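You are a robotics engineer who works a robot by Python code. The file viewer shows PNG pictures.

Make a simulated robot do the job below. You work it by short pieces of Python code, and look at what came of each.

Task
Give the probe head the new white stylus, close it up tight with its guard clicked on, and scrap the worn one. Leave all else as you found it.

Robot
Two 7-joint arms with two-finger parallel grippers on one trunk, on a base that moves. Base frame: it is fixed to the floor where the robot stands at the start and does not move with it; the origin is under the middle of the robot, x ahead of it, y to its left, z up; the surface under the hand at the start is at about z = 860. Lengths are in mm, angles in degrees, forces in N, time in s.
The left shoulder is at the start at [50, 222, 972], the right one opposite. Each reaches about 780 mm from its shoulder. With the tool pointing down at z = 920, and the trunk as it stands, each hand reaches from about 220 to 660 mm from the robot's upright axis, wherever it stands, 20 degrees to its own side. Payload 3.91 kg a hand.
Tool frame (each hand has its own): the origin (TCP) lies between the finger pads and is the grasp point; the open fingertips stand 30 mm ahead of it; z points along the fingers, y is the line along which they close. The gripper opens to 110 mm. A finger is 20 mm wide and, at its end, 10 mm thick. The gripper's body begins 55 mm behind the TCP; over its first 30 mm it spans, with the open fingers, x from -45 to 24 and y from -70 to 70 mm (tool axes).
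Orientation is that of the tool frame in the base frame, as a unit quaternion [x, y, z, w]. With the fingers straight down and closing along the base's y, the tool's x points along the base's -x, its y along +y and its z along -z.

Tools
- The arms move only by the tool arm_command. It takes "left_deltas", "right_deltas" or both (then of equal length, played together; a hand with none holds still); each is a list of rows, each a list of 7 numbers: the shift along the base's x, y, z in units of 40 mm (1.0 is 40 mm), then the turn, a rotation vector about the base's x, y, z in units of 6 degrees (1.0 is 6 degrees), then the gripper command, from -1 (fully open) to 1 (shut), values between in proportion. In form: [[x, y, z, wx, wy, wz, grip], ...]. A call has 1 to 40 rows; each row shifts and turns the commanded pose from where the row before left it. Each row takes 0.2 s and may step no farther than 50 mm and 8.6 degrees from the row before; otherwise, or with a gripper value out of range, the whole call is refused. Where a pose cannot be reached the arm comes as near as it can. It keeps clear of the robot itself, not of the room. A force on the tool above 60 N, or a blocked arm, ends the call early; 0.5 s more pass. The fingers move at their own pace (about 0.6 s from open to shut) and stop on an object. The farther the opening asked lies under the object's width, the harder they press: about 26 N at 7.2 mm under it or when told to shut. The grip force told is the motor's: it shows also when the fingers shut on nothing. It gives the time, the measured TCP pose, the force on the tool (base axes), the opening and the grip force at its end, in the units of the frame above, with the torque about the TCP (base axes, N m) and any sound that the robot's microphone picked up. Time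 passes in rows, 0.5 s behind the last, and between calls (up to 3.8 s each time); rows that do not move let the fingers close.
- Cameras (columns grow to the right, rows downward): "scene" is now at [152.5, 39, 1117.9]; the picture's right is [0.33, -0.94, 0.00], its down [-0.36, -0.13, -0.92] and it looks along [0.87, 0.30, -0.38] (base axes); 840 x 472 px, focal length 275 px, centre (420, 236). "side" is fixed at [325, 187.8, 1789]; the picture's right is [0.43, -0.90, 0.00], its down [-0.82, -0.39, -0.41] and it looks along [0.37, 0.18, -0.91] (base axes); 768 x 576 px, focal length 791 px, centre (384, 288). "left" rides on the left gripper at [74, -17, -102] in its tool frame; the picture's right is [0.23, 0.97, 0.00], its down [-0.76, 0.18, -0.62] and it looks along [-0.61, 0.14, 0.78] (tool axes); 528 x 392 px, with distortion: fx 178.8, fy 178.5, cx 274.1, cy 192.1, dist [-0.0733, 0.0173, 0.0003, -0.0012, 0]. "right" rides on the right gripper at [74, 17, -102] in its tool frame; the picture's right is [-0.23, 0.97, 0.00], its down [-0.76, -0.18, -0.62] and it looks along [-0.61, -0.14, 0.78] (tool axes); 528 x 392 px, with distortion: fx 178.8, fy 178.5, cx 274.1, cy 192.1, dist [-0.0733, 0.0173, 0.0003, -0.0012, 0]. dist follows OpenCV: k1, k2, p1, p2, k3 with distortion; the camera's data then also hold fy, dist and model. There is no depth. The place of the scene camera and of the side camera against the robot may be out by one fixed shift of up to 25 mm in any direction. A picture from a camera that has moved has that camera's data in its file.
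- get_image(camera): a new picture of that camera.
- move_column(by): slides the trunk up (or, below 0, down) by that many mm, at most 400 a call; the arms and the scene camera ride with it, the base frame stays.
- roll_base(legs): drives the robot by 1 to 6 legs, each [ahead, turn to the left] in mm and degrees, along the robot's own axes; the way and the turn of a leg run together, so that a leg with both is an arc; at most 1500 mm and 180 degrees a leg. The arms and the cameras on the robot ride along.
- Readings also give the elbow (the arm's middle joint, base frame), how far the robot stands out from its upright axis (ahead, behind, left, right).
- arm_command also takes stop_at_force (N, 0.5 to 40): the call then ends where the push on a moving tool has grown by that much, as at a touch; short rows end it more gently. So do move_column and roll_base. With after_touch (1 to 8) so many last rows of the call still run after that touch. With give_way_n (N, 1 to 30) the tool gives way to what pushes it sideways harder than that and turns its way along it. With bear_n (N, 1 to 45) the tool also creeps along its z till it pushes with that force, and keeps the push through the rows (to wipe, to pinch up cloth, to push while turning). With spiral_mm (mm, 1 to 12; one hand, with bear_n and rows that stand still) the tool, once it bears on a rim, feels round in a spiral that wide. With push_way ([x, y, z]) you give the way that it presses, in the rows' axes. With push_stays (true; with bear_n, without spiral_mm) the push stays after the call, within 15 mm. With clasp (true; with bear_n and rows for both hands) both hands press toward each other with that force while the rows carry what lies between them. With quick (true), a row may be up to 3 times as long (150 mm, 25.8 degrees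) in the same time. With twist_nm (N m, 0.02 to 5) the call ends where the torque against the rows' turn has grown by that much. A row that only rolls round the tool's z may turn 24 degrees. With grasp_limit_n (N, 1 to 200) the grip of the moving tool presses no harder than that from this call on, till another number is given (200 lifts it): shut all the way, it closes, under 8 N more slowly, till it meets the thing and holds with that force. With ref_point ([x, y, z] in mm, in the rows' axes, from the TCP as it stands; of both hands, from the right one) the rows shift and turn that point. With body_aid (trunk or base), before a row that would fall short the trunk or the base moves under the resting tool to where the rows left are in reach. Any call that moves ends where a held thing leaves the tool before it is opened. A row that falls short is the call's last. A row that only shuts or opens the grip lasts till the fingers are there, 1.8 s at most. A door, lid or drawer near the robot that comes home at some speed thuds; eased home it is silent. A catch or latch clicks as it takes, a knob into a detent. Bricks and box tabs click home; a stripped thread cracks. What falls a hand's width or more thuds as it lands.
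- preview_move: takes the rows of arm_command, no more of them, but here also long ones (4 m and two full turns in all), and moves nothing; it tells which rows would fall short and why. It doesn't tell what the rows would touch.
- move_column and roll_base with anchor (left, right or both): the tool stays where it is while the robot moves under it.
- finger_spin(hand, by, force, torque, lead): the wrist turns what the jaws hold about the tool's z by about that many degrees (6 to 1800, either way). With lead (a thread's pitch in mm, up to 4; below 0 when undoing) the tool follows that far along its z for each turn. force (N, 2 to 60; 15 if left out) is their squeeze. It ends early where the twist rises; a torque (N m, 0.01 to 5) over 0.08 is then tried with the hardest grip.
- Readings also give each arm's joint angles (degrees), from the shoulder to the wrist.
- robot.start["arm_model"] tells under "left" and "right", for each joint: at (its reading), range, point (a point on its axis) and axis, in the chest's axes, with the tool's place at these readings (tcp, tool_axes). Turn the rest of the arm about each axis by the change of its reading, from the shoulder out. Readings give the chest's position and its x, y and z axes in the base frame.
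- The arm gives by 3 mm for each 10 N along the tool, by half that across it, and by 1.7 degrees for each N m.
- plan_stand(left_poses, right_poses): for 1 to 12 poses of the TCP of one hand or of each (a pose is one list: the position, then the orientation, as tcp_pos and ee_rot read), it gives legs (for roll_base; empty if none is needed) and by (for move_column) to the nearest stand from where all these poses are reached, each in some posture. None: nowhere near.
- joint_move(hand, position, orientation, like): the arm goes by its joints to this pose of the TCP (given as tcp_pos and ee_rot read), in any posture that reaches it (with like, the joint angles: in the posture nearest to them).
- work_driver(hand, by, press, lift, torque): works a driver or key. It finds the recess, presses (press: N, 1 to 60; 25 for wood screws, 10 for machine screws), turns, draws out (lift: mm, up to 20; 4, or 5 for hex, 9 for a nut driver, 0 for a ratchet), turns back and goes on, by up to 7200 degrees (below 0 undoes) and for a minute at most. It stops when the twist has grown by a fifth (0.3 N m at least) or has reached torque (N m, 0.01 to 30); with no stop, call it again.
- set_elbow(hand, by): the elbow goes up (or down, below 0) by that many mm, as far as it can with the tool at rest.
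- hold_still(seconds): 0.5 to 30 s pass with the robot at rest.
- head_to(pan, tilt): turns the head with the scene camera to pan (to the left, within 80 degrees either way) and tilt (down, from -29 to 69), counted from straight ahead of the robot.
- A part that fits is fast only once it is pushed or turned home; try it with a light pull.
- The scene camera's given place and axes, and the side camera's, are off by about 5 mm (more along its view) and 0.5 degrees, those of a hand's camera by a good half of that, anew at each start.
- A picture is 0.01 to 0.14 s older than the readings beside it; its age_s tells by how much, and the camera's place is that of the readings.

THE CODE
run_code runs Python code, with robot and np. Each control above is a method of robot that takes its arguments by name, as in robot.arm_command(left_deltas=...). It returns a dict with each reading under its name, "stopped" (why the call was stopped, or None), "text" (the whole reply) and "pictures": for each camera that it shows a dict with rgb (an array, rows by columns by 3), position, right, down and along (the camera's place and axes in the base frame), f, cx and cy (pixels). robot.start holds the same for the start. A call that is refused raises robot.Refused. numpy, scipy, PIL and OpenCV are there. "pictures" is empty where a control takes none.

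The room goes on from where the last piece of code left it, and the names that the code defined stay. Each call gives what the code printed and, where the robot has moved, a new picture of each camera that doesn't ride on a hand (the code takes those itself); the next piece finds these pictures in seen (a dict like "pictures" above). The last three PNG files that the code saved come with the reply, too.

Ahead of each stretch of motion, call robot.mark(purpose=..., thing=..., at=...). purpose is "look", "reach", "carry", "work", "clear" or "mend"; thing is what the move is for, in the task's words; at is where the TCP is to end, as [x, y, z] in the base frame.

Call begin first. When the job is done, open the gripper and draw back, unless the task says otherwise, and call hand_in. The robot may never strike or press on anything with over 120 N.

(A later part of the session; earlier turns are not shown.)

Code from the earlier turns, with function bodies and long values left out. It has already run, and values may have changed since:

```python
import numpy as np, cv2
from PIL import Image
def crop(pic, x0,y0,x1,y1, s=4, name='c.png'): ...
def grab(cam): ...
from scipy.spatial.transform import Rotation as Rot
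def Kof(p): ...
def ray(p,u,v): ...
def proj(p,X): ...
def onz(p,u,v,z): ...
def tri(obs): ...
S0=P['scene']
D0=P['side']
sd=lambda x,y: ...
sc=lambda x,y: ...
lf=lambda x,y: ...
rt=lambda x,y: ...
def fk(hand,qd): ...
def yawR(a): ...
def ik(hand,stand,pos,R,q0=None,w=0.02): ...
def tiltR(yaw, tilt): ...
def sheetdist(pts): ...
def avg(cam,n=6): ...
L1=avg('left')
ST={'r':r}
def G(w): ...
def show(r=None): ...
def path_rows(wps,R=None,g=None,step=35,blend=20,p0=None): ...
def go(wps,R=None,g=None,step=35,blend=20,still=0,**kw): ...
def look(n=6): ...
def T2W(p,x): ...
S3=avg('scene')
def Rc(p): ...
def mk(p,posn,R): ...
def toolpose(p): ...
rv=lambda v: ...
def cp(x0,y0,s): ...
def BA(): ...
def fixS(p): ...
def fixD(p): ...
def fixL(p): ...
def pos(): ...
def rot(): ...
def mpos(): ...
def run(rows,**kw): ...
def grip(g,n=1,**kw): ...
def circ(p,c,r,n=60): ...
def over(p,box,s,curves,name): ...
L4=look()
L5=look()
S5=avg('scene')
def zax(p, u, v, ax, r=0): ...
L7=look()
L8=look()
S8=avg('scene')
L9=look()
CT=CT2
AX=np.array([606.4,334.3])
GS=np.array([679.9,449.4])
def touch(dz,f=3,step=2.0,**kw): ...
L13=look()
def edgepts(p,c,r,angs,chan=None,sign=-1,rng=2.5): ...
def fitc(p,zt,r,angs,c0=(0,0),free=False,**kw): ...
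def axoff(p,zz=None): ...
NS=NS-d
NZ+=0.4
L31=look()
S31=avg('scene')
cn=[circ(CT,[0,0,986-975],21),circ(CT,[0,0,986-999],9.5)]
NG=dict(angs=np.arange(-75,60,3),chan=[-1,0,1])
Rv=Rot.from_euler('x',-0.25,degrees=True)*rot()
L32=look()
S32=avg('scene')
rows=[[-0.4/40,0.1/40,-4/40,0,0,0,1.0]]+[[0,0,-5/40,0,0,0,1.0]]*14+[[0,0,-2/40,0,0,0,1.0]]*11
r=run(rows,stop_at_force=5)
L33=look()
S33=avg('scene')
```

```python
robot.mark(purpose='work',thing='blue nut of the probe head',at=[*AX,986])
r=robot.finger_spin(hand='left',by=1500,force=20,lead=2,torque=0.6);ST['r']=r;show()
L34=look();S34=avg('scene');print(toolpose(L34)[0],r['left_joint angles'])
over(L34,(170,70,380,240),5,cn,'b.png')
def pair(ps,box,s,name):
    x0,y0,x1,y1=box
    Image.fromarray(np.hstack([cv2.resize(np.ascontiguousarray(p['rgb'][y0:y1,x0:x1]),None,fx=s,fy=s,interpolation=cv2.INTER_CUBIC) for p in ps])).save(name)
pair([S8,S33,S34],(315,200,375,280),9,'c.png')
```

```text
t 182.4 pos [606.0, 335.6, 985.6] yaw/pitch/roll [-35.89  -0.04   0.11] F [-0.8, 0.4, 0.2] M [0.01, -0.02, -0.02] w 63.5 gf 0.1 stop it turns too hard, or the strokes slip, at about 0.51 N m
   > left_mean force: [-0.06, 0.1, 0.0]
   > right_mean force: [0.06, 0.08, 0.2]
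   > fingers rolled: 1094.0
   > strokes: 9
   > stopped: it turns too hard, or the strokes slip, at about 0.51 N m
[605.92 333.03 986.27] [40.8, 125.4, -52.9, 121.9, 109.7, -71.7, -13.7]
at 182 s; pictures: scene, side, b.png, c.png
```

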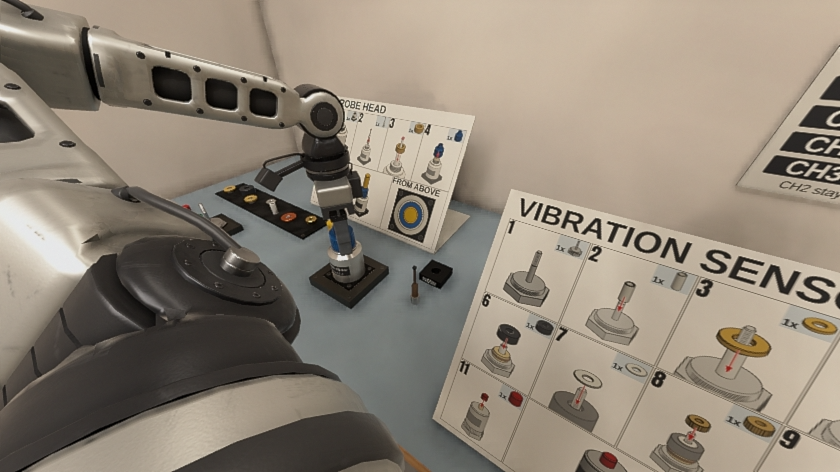

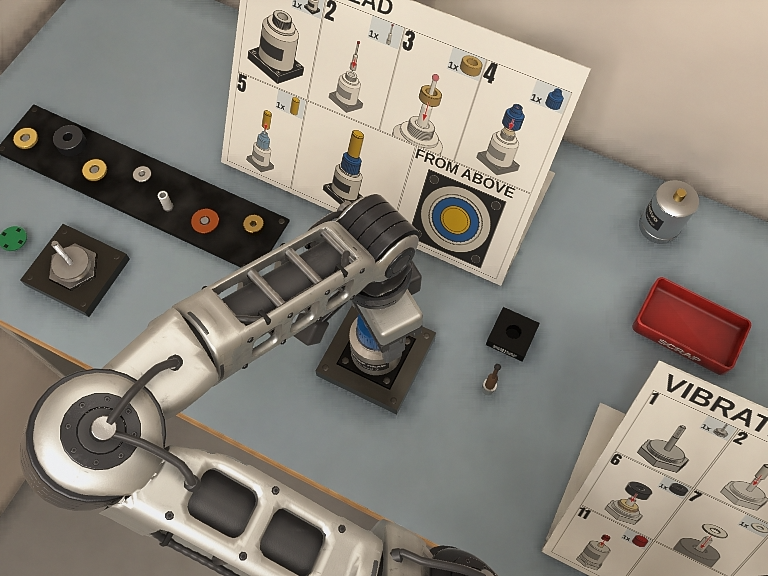

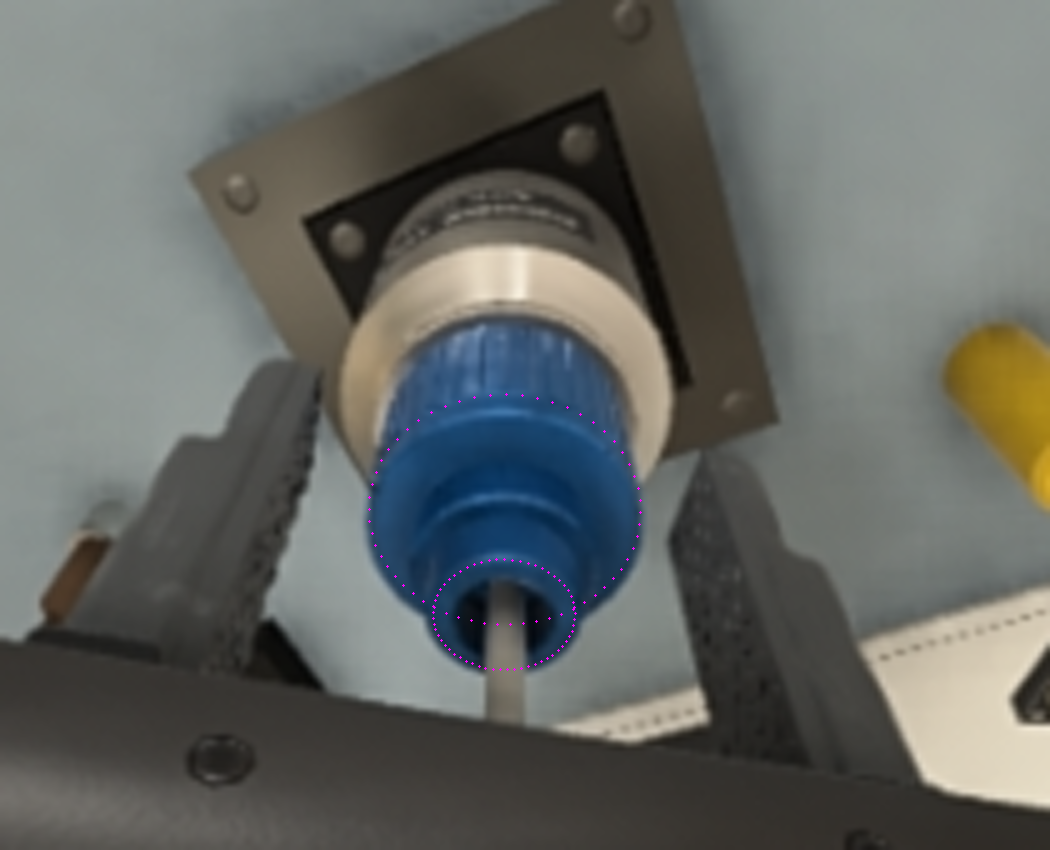

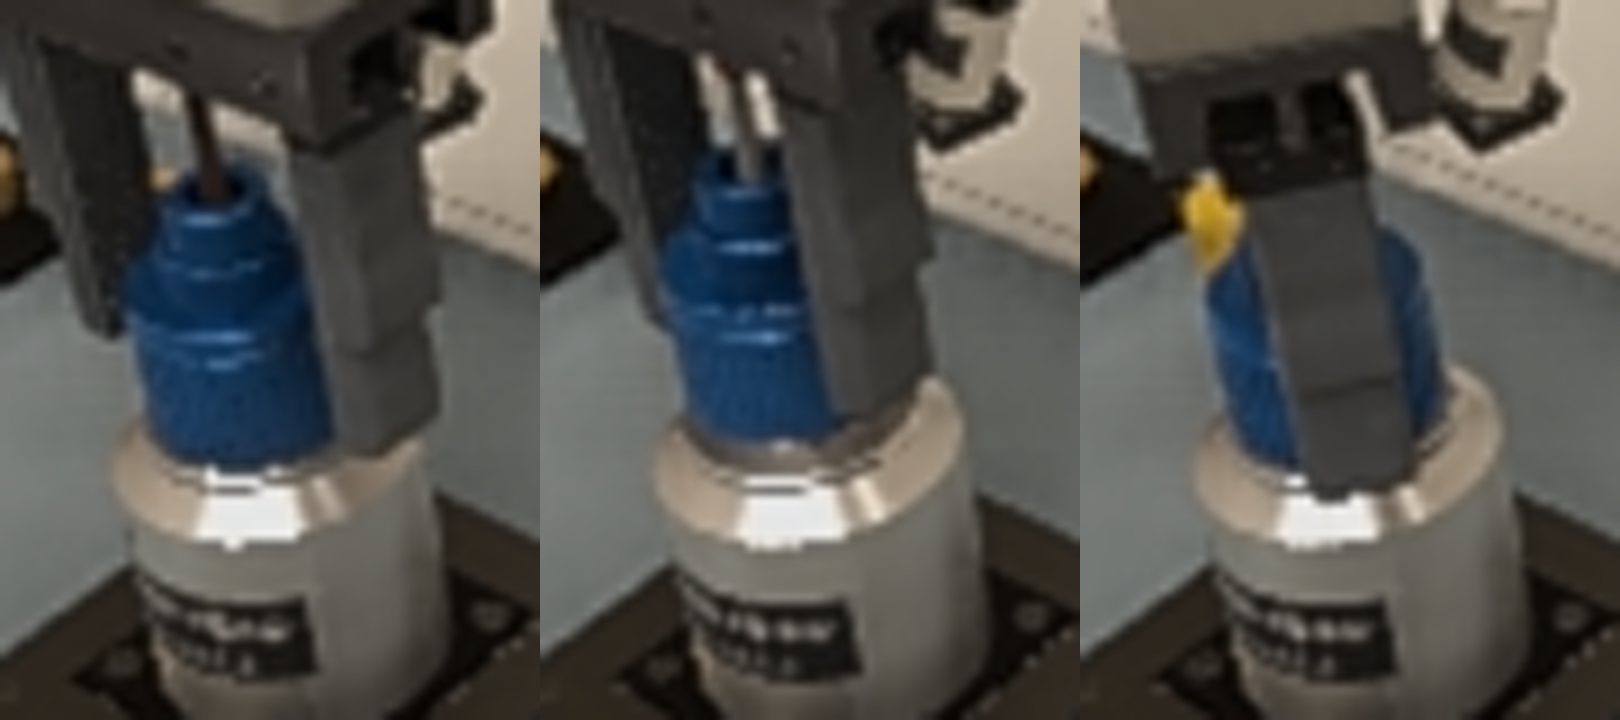

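```python
ST['R']=yawR(-35.9);ST['cmd']=np.array([*AX,986.1])
o=axoff(look());ST['cmd'][:2]=AX-o
run([[0,0,0,0,0,0,1.0]])
La=look()
r=run([[0,0,0,0,0,-2.5/6,1.0]]*8,twist_nm=0.8)
Lb=look()
pair([La,Lb],(220,105,330,215),7,'c.png')
```

```text
axis lies at [ 0.45 -0.4 ] from the tool; n 56 sd 0.28
t 183.5 pos [606.0, 335.6, 985.5] yaw/pitch/roll [-35.53   0.11   0.03] F [-0.3, 0.5, -0.1] M [0.0, 0.02, 0.0] w 41.4 gf 26.3 stop None
   > left_mean force: [0.09, -0.06, -0.04]
   > right_mean force: [0.04, 0.34, 0.03]
   > left joints allow a turn about the tool's z of: [160.0, -200.0]
   cmd [605.95 334.7  986.1 ] cam-tcp [605.27 334.46 985.99]
t 186.1 pos [604.1, 336.0, 985.3] yaw/pitch/roll [-54.26   0.05  -0.1 ] F [-0.2, -0.9, -0.6] M [-0.03, 0.04, 0.62] w 41.3 gf 25.1 stop None
   > left joints allow a turn about the tool's z of: [140.0, -220.0]
   cmd [605.95 334.7  986.1 ] cam-tcp [606.55 335.06 986.88]
at 186 s; pictures: scene, side, c.png
```

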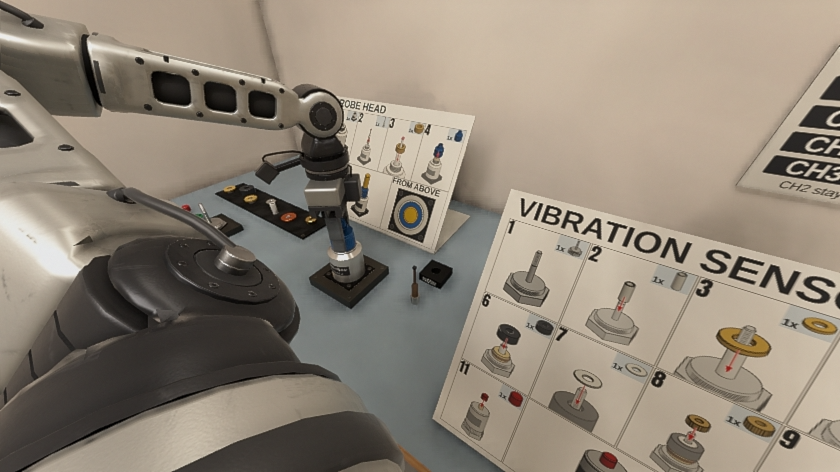

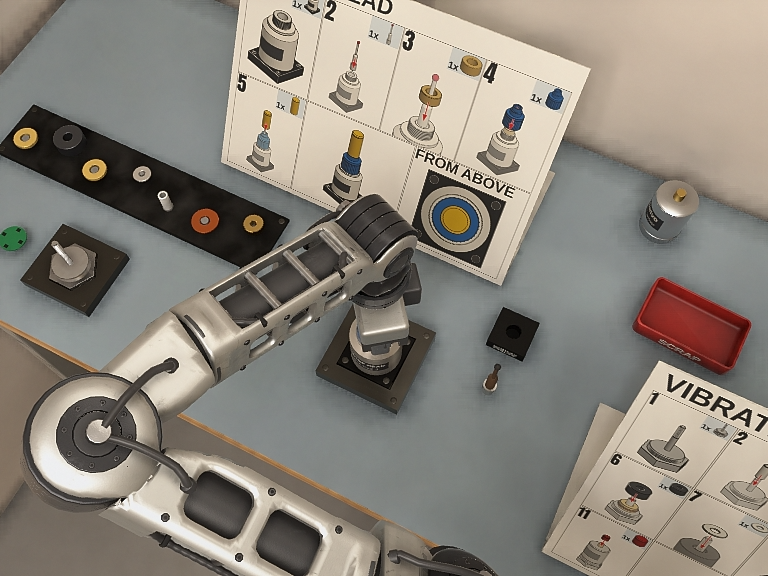

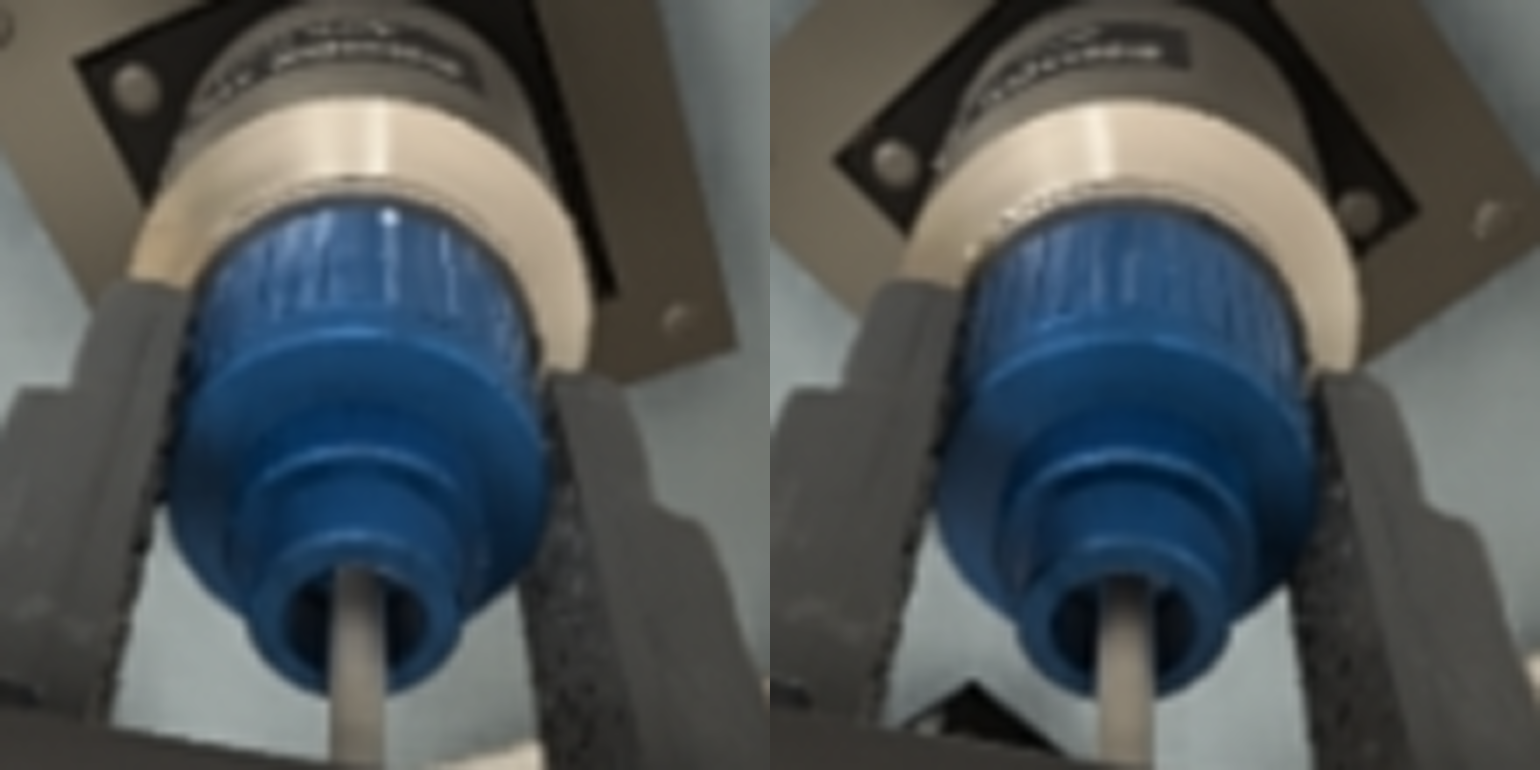

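```python
def gap(p,zz):
    a=np.arange(-50,26,2)
    c1=fitc(p,zz-937,31.35,np.arange(-75,60,3))[0]
    c2=fitc(p,zz-947.5,21,np.arange(-60,36,2),chan=[-1,0,1],rng=3.5)[0]
    return round(float(-(c2[0]-c1[0])/(53/(106+zz-947.5))),2)
for nm,p,zz in (('start',L8,986.2),('one turn out',L9,989.5),('on thread',L33,992.5),('spun',L34,986.2),('a',La,986.2),('b',Lb,986.2)):
    print(nm,gap(p,zz))
pair([L8,L34,Lb],(235,120,310,170),7,'c.png')
```

```text
start -2.6
one turn out 1.34
on thread 5.6
spun -2.56
a -2.42
b -1.86
at 186 s; pictures: c.png
```

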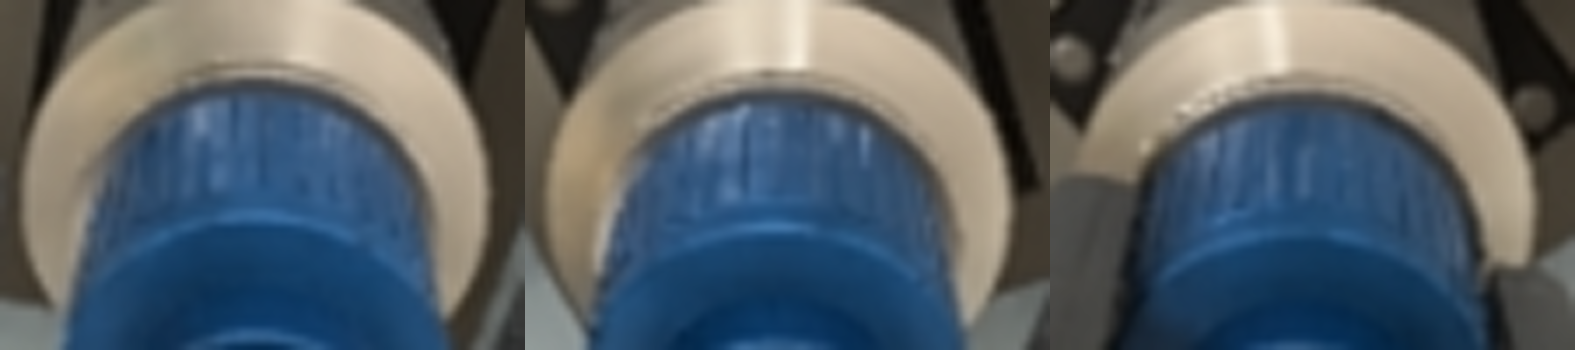

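```python
robot.mark(purpose='clear',thing='blue nut',at=[*AX,1075])
grip(G(54))
ST['R']=yawR(-55.7)
robot.mark(purpose='reach',thing='guard',at=[*GS,904])
rows=path_rows([[*pos()[:2],1090],[*GS,1090],[*GS,904]],blend=45,step=38)
n=9
for rw in rows[1:1+n]: rw[5]=55.7/n/6
run(rows+[[0,0,0,0,0,0,rows[-1][6]]])
L35=look();S35=avg('scene')
cg=[circ(CT,[0,0,-10],13),circ(CT,[0,0,44],13)]
over(L35,(210,110,340,230),7,cg,'b.png')
pair([S5,S35],(315,195,375,275),10,'c.png')
GG=dict(angs=np.arange(-70,50,3),chan=[.5,.5,-1]);GT=dict(angs=np.arange(120,225,3),chan=[.5,.5,-1])
for p in (L4,L5,L7,L35): print(fitc(p,44,13,**GG),fitc(p,-10,13,**GT))
```

```text
t 186.6 pos [604.8, 334.8, 986.2] yaw/pitch/roll [-55.44  -0.1   -0.05] F [1.3, -0.6, 0.4] M [-0.03, -0.03, -0.01] w 54.1 gf 0.1 stop None
   > left_mean force: [0.06, -0.07, 0.27]
   > right_mean force: [-0.15, -0.1, 0.23]
   > left joints allow a turn about the tool's z of: [140.0, -220.0]
   cmd [605.95 334.7  986.1 ] cam-tcp [605.66 333.02 986.2 ]
t 189.6 pos [678.5, 449.8, 902.7] yaw/pitch/roll [0.   0.   0.23] F [0.2, -0.6, 0.2] M [-0.03, -0.02, 0.01] w 54.1 gf 0.1 stop None
   > left joints allow a turn about the tool's z of: [170.0, -200.0]
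   cmd [679.9 449.4 904. ] cam-tcp [679.52 447.83 903.61]
(array([1.5 , 0.13]), 13, 40, 0.05) (array([-0.08, -0.29]), 13, 35, 0.26)
(array([1.64, 0.15]), 13, 40, 0.17) (array([ 0.13, -0.15]), 13, 35, 0.14)
(array([ 0.68, -0.66]), 13, 40, 0.08) (array([-0.7 , -0.43]), 13, 35, 0.12)
(array([0.14, 1.65]), 13, 40, 0.1) (array([-1.52,  2.24]), 13, 35, 0.09)
at 190 s; pictures: scene, side, b.png, c.png
```

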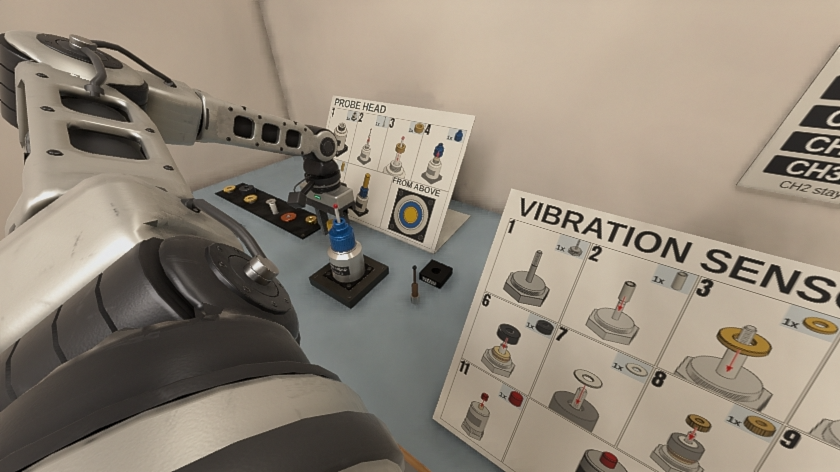

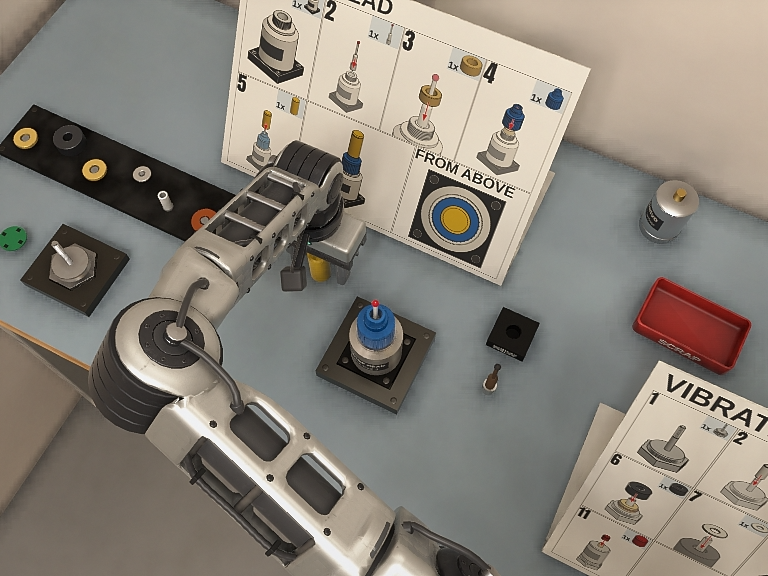

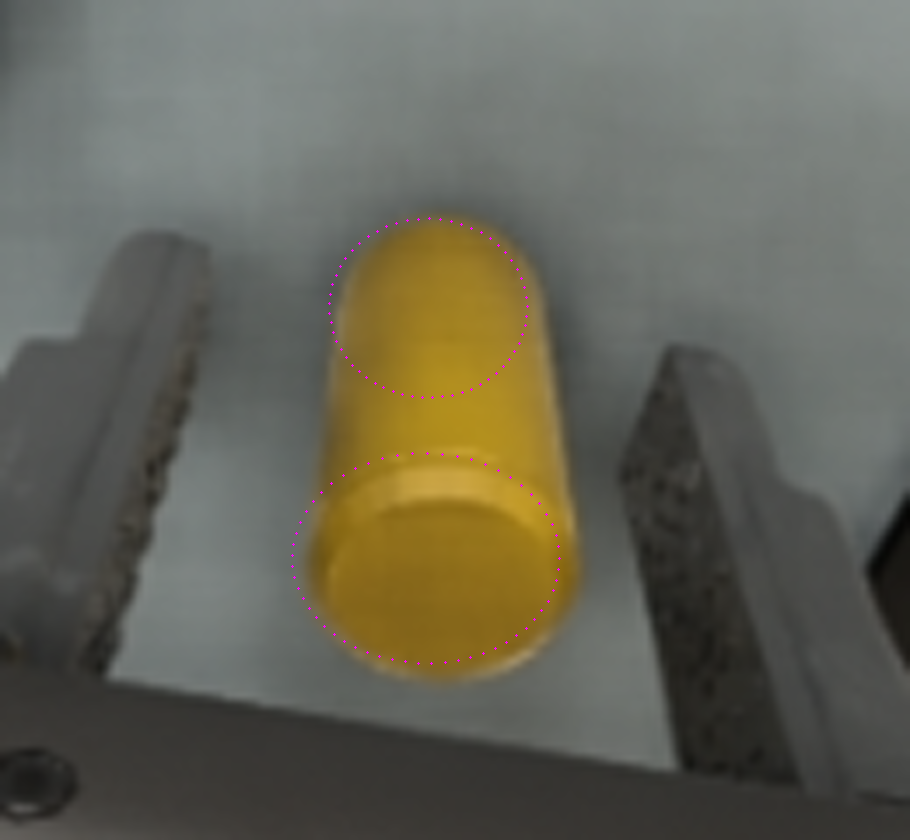

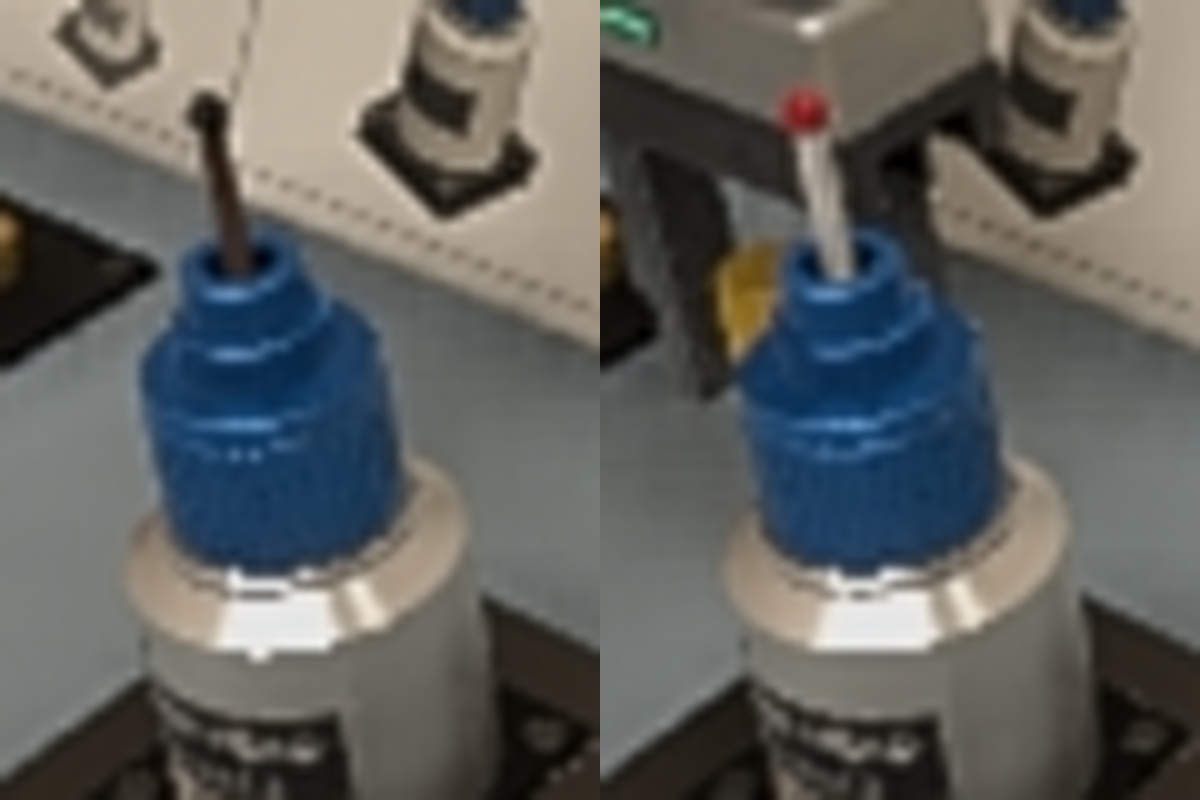

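```python
p=look();print(fitc(p,44,13,**GG),fitc(p,-10,13,**GT))
ST['cmd']-=np.array([0.5,1.7,0.6])
run([[0.6/40,1.7/40,0.6/40,0,0,0,G(40)],[0,0,0,0,0,0,1.0]])
assert 24<ST['r']['left_width']<28
robot.mark(purpose='carry',thing='guard',at=[*AX,1048])
go([[*pos()[:2],1104],[*AX,1104],[*AX,1050]],blend=45,step=34,still=1)
L36=look();S36=avg('scene');axoff(L36);axoff(L4,1033.3)
print(fitc(L36,44,13,**GG),fitc(L36,-10,13,**GT))
over(L36,(200,80,340,230),7,cg,'b.png')
crop(S36,295,160,385,280,8,'c.png')
```

```text
(array([0.18, 1.69]), 13, 40, 0.08) (array([-1.52,  2.24]), 13, 35, 0.1)
t 190.4 pos [678.6, 451.3, 903.4] yaw/pitch/roll [0.   0.   0.23] F [0.9, -0.1, -1.0] M [0.02, -0.02, -0.03] w 25.9 gf 26.0 stop None
   > left joints allow a turn about the tool's z of: [170.0, -200.0]
   cmd [680.  449.4 904. ] cam-tcp [679.58 449.73 904.47]
t 193.4 pos [606.2, 336.1, 1049.1] yaw/pitch/roll [0.   0.   0.23] F [0.7, -0.1, 0.2] M [0.01, -0.01, 0.0] w 25.9 gf 26.1 stop None
   > left joints allow a turn about the tool's z of: [200.0, -160.0]
   cmd [ 606.4  334.3 1050. ] cam-tcp [ 606.63  335.22 1049.94]
   axis lies at [-0.32 -1.3 ] from the tool; n 56 sd 0.2
   axis lies at [-1.26  0.11] from the tool; n 55 sd 0.31
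(array([1.09, 0.2 ]), 13, 40, 0.06) (array([-0.44, -0.35]), 13, 35, 0.12)
at 193 s; pictures: scene, side, b.png, c.png
```

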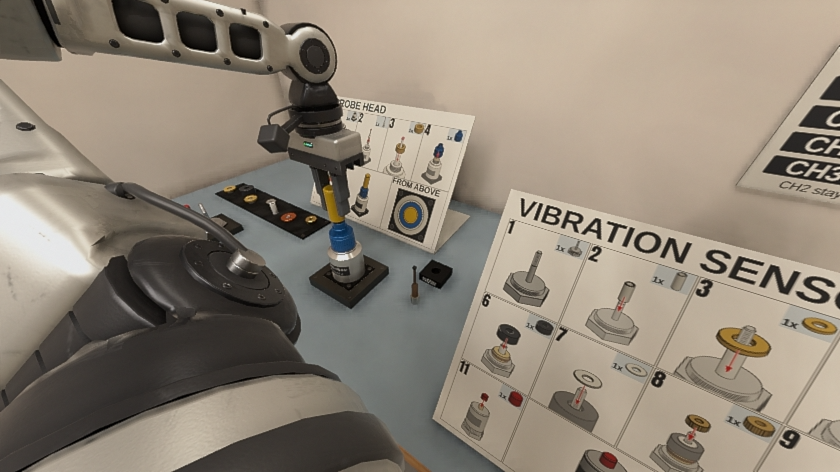

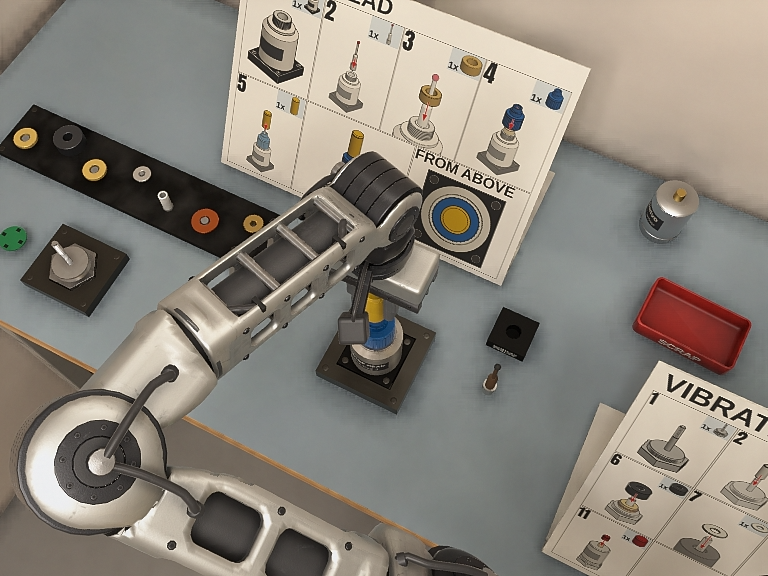

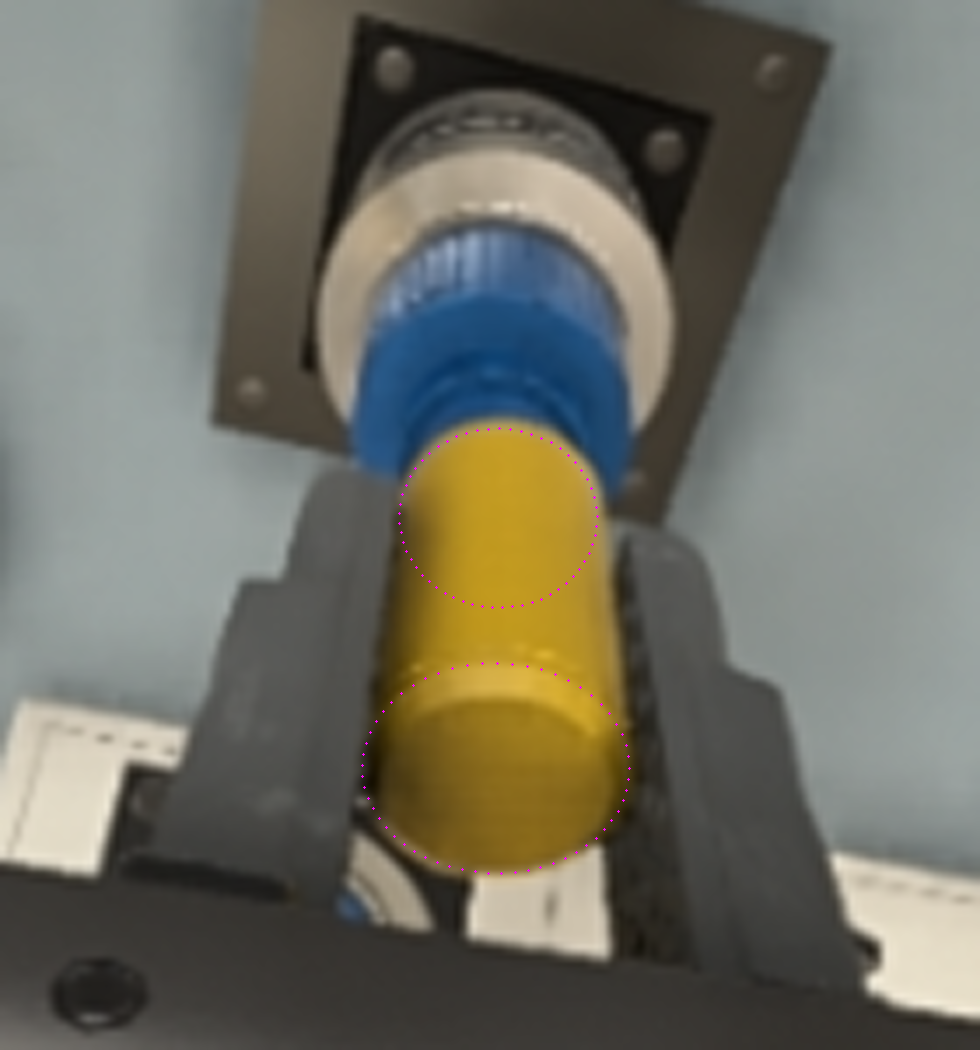

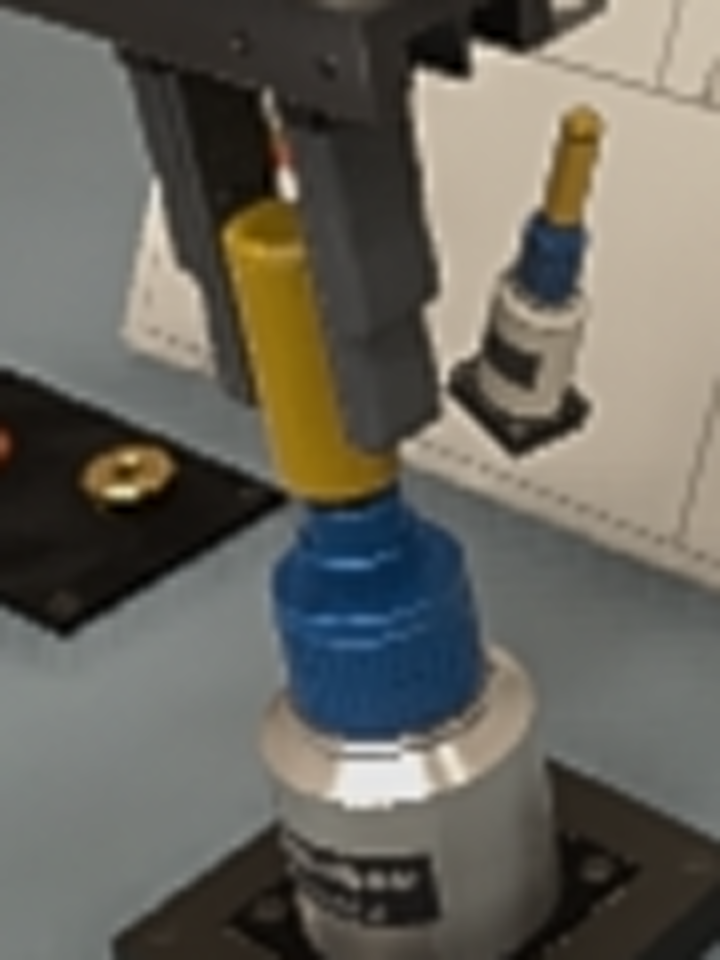

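```python
robot.mark(purpose='work',thing='guard',at=[AX[0]+0.8,AX[1],1033])
ST['cmd'][:2]+=[0.3,0.9]
rows=[[0.5/40,-0.9/40,-2/40,0,0,0,1.0]]+[[0,0,-2/40,0,0,0,1.0]]*12
r=run(rows,stop_at_force=24)
L37=look();S37=avg('scene')
print(fitc(L37,44,13,**GG),fitc(L37,-10,13,**GT))
pair([L4,L37],(215,85,325,220),7,'b.png')
pair([S3,S37],(315,185,375,275),10,'c.png')
```

```text
t 196.3 pos [604.7, 335.5, 1033.8] yaw/pitch/roll [ 0.12 -0.23  0.23] F [-3.5, -0.5, 22.4] M [-0.08, 0.21, 0.0] w 25.6 gf 25.9 stop None
   > left joints allow a turn about the tool's z of: [200.0, -170.0]
   > heard: snap
   cmd [ 607.2  334.3 1024. ] cam-tcp [ 605.43  333.91 1034.16]
(array([1.  , 0.06]), 13, 40, 0.05) (array([-0.5 , -0.38]), 13, 35, 0.18)
at 196 s; pictures: scene, side, b.png, c.png
```

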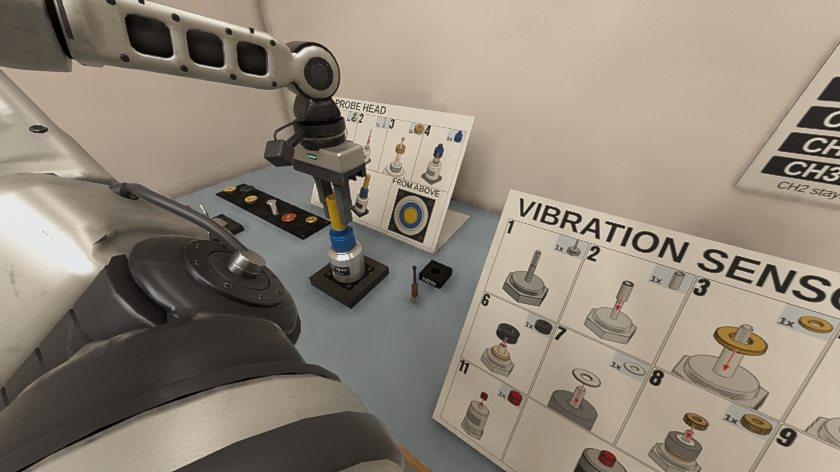

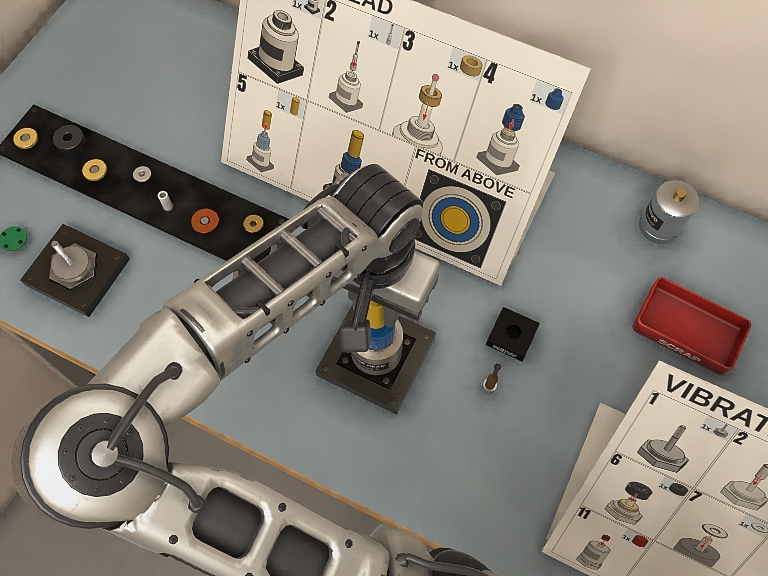

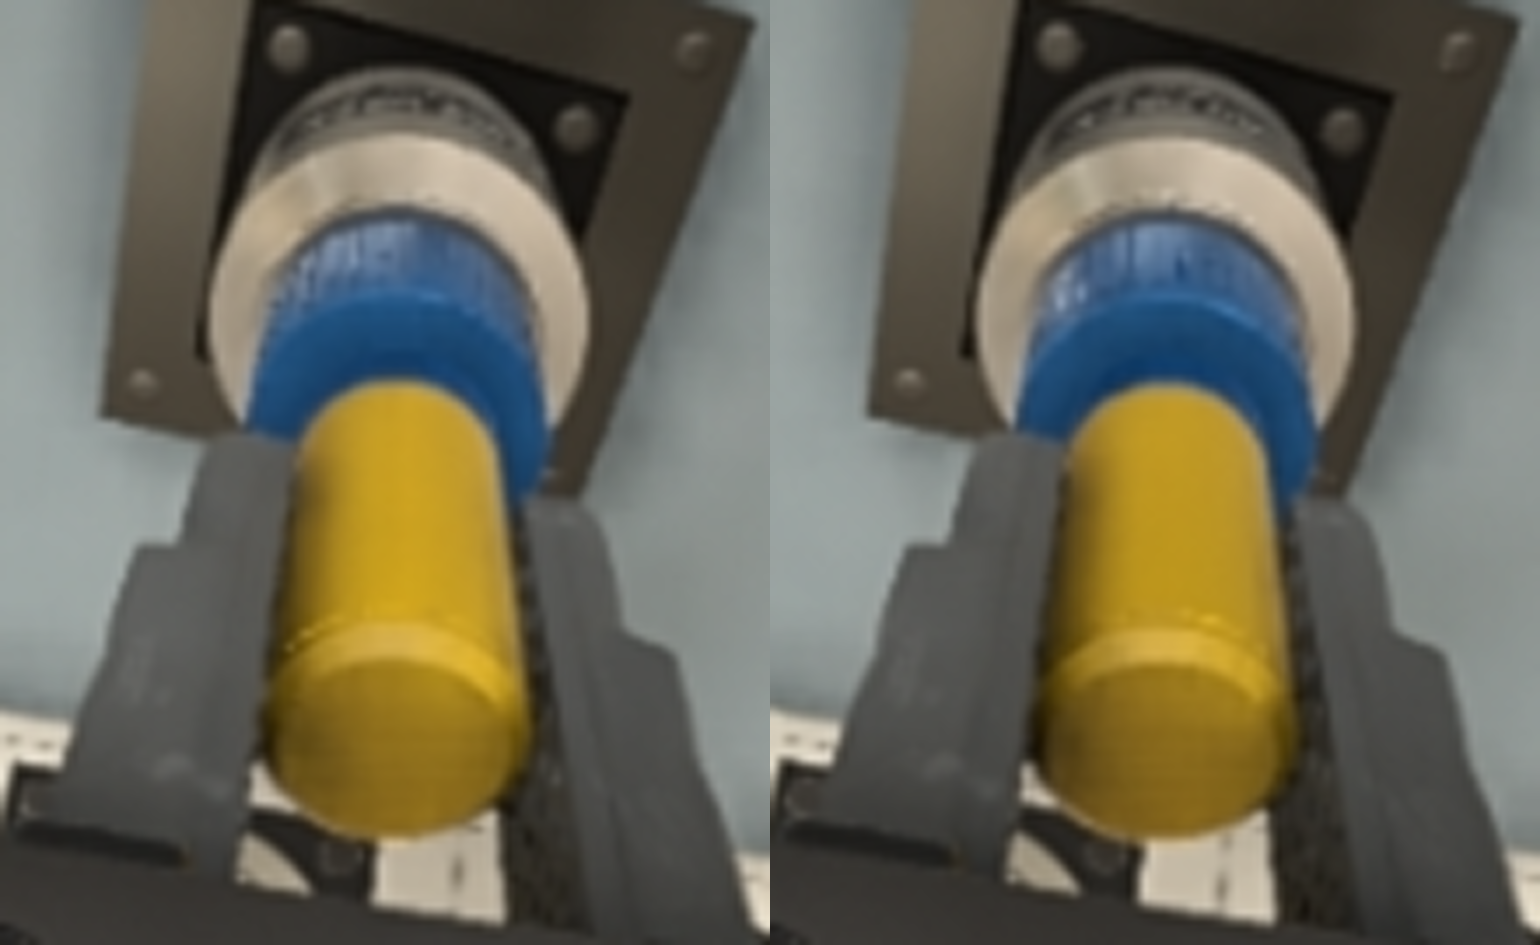

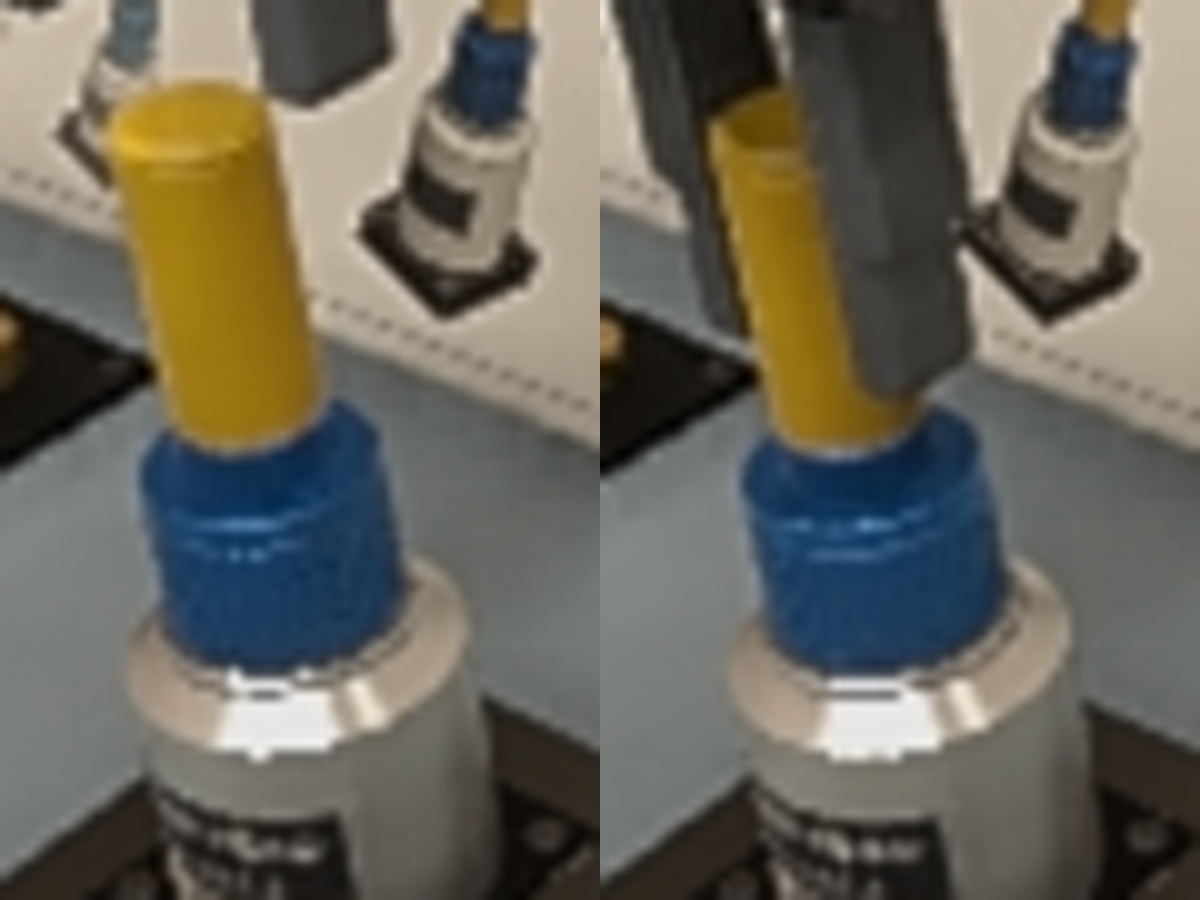

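```python
r=run([[-0.2/40,0,4/40,0,0,0,1.0],[-0.2/40,0,4/40,0,0,0,1.0],[0,0,2/40,0,0,0,1.0],[0,0,0.8/40,0,0,0,1.0]]+[[0,0,0,0,0,0,1.0]]*4)
L38=look();S38=avg('scene')
pair([S3,S38],(315,185,375,275),10,'c.png')
D=fixD(D0)
for nm,(x,y) in dict(a=(402,547),b=(768,735),c=(690,918),d=(308,725)).items(): print(nm,onz(D,560+x/4,140+y/4,890))
print(tri([(D,560+308/4,140+725/4),(fixL(L1),604/2.5,293/2.5)]),tri([(D,560+402/4,140+547/4),(fixL(L1),612/2.5,372/2.5)]))
print('sheet top corner',tri([(D,659,361),(fixS(S0),506,121),(fixS(S3),511,190)]))
print('strut',ray(fixL(L1),478/2.5,160/2.5),onz(fixL(L1),478/2.5,160/2.5,862),'box',onz(fixL(L1),416/2.5,342/2.5,860),onz(fixL(L1),378/2.5,376/2.5,950))
```

```text
t 198.1 pos [604.8, 336.0, 1033.9] yaw/pitch/roll [ 0.   -0.11  0.11] F [0.2, -0.7, -2.9] M [-0.09, -0.05, 0.02] w 25.6 gf 26.2 stop None
   > left_mean force: [1.18, -1.97, -2.95]
   > right_mean force: [-0.07, 0.1, 0.05]
   > left joints allow a turn about the tool's z of: [200.0, -170.0]
   cmd [ 606.8  334.3 1034.8] cam-tcp [ 606.53  333.84 1035.24]
a [845.54  53.16 890.  ]
b [832.46 -67.18 890.  ]
c [764.55 -61.14 890.  ]
d [775.02  61.22 890.  ]
(array([767.4,  65.8, 903.2]), [2.8, 2.8]) (array([855.7,  51.5, 871.4]), [1.3, 1.3])
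sheet top corner (array([ 627.1,   66. , 1124. ]), [0.8, 0.6, 0.4])
strut (array([ 663.12,  148.99, 1306.19]), array([-0.01, -0.36, -0.93])) [656.23 -19.94 862.  ] box [ 799.49 -146.59  860.  ] [ 796.39 -135.94  950.  ]
at 198 s; pictures: scene, side, c.png
```

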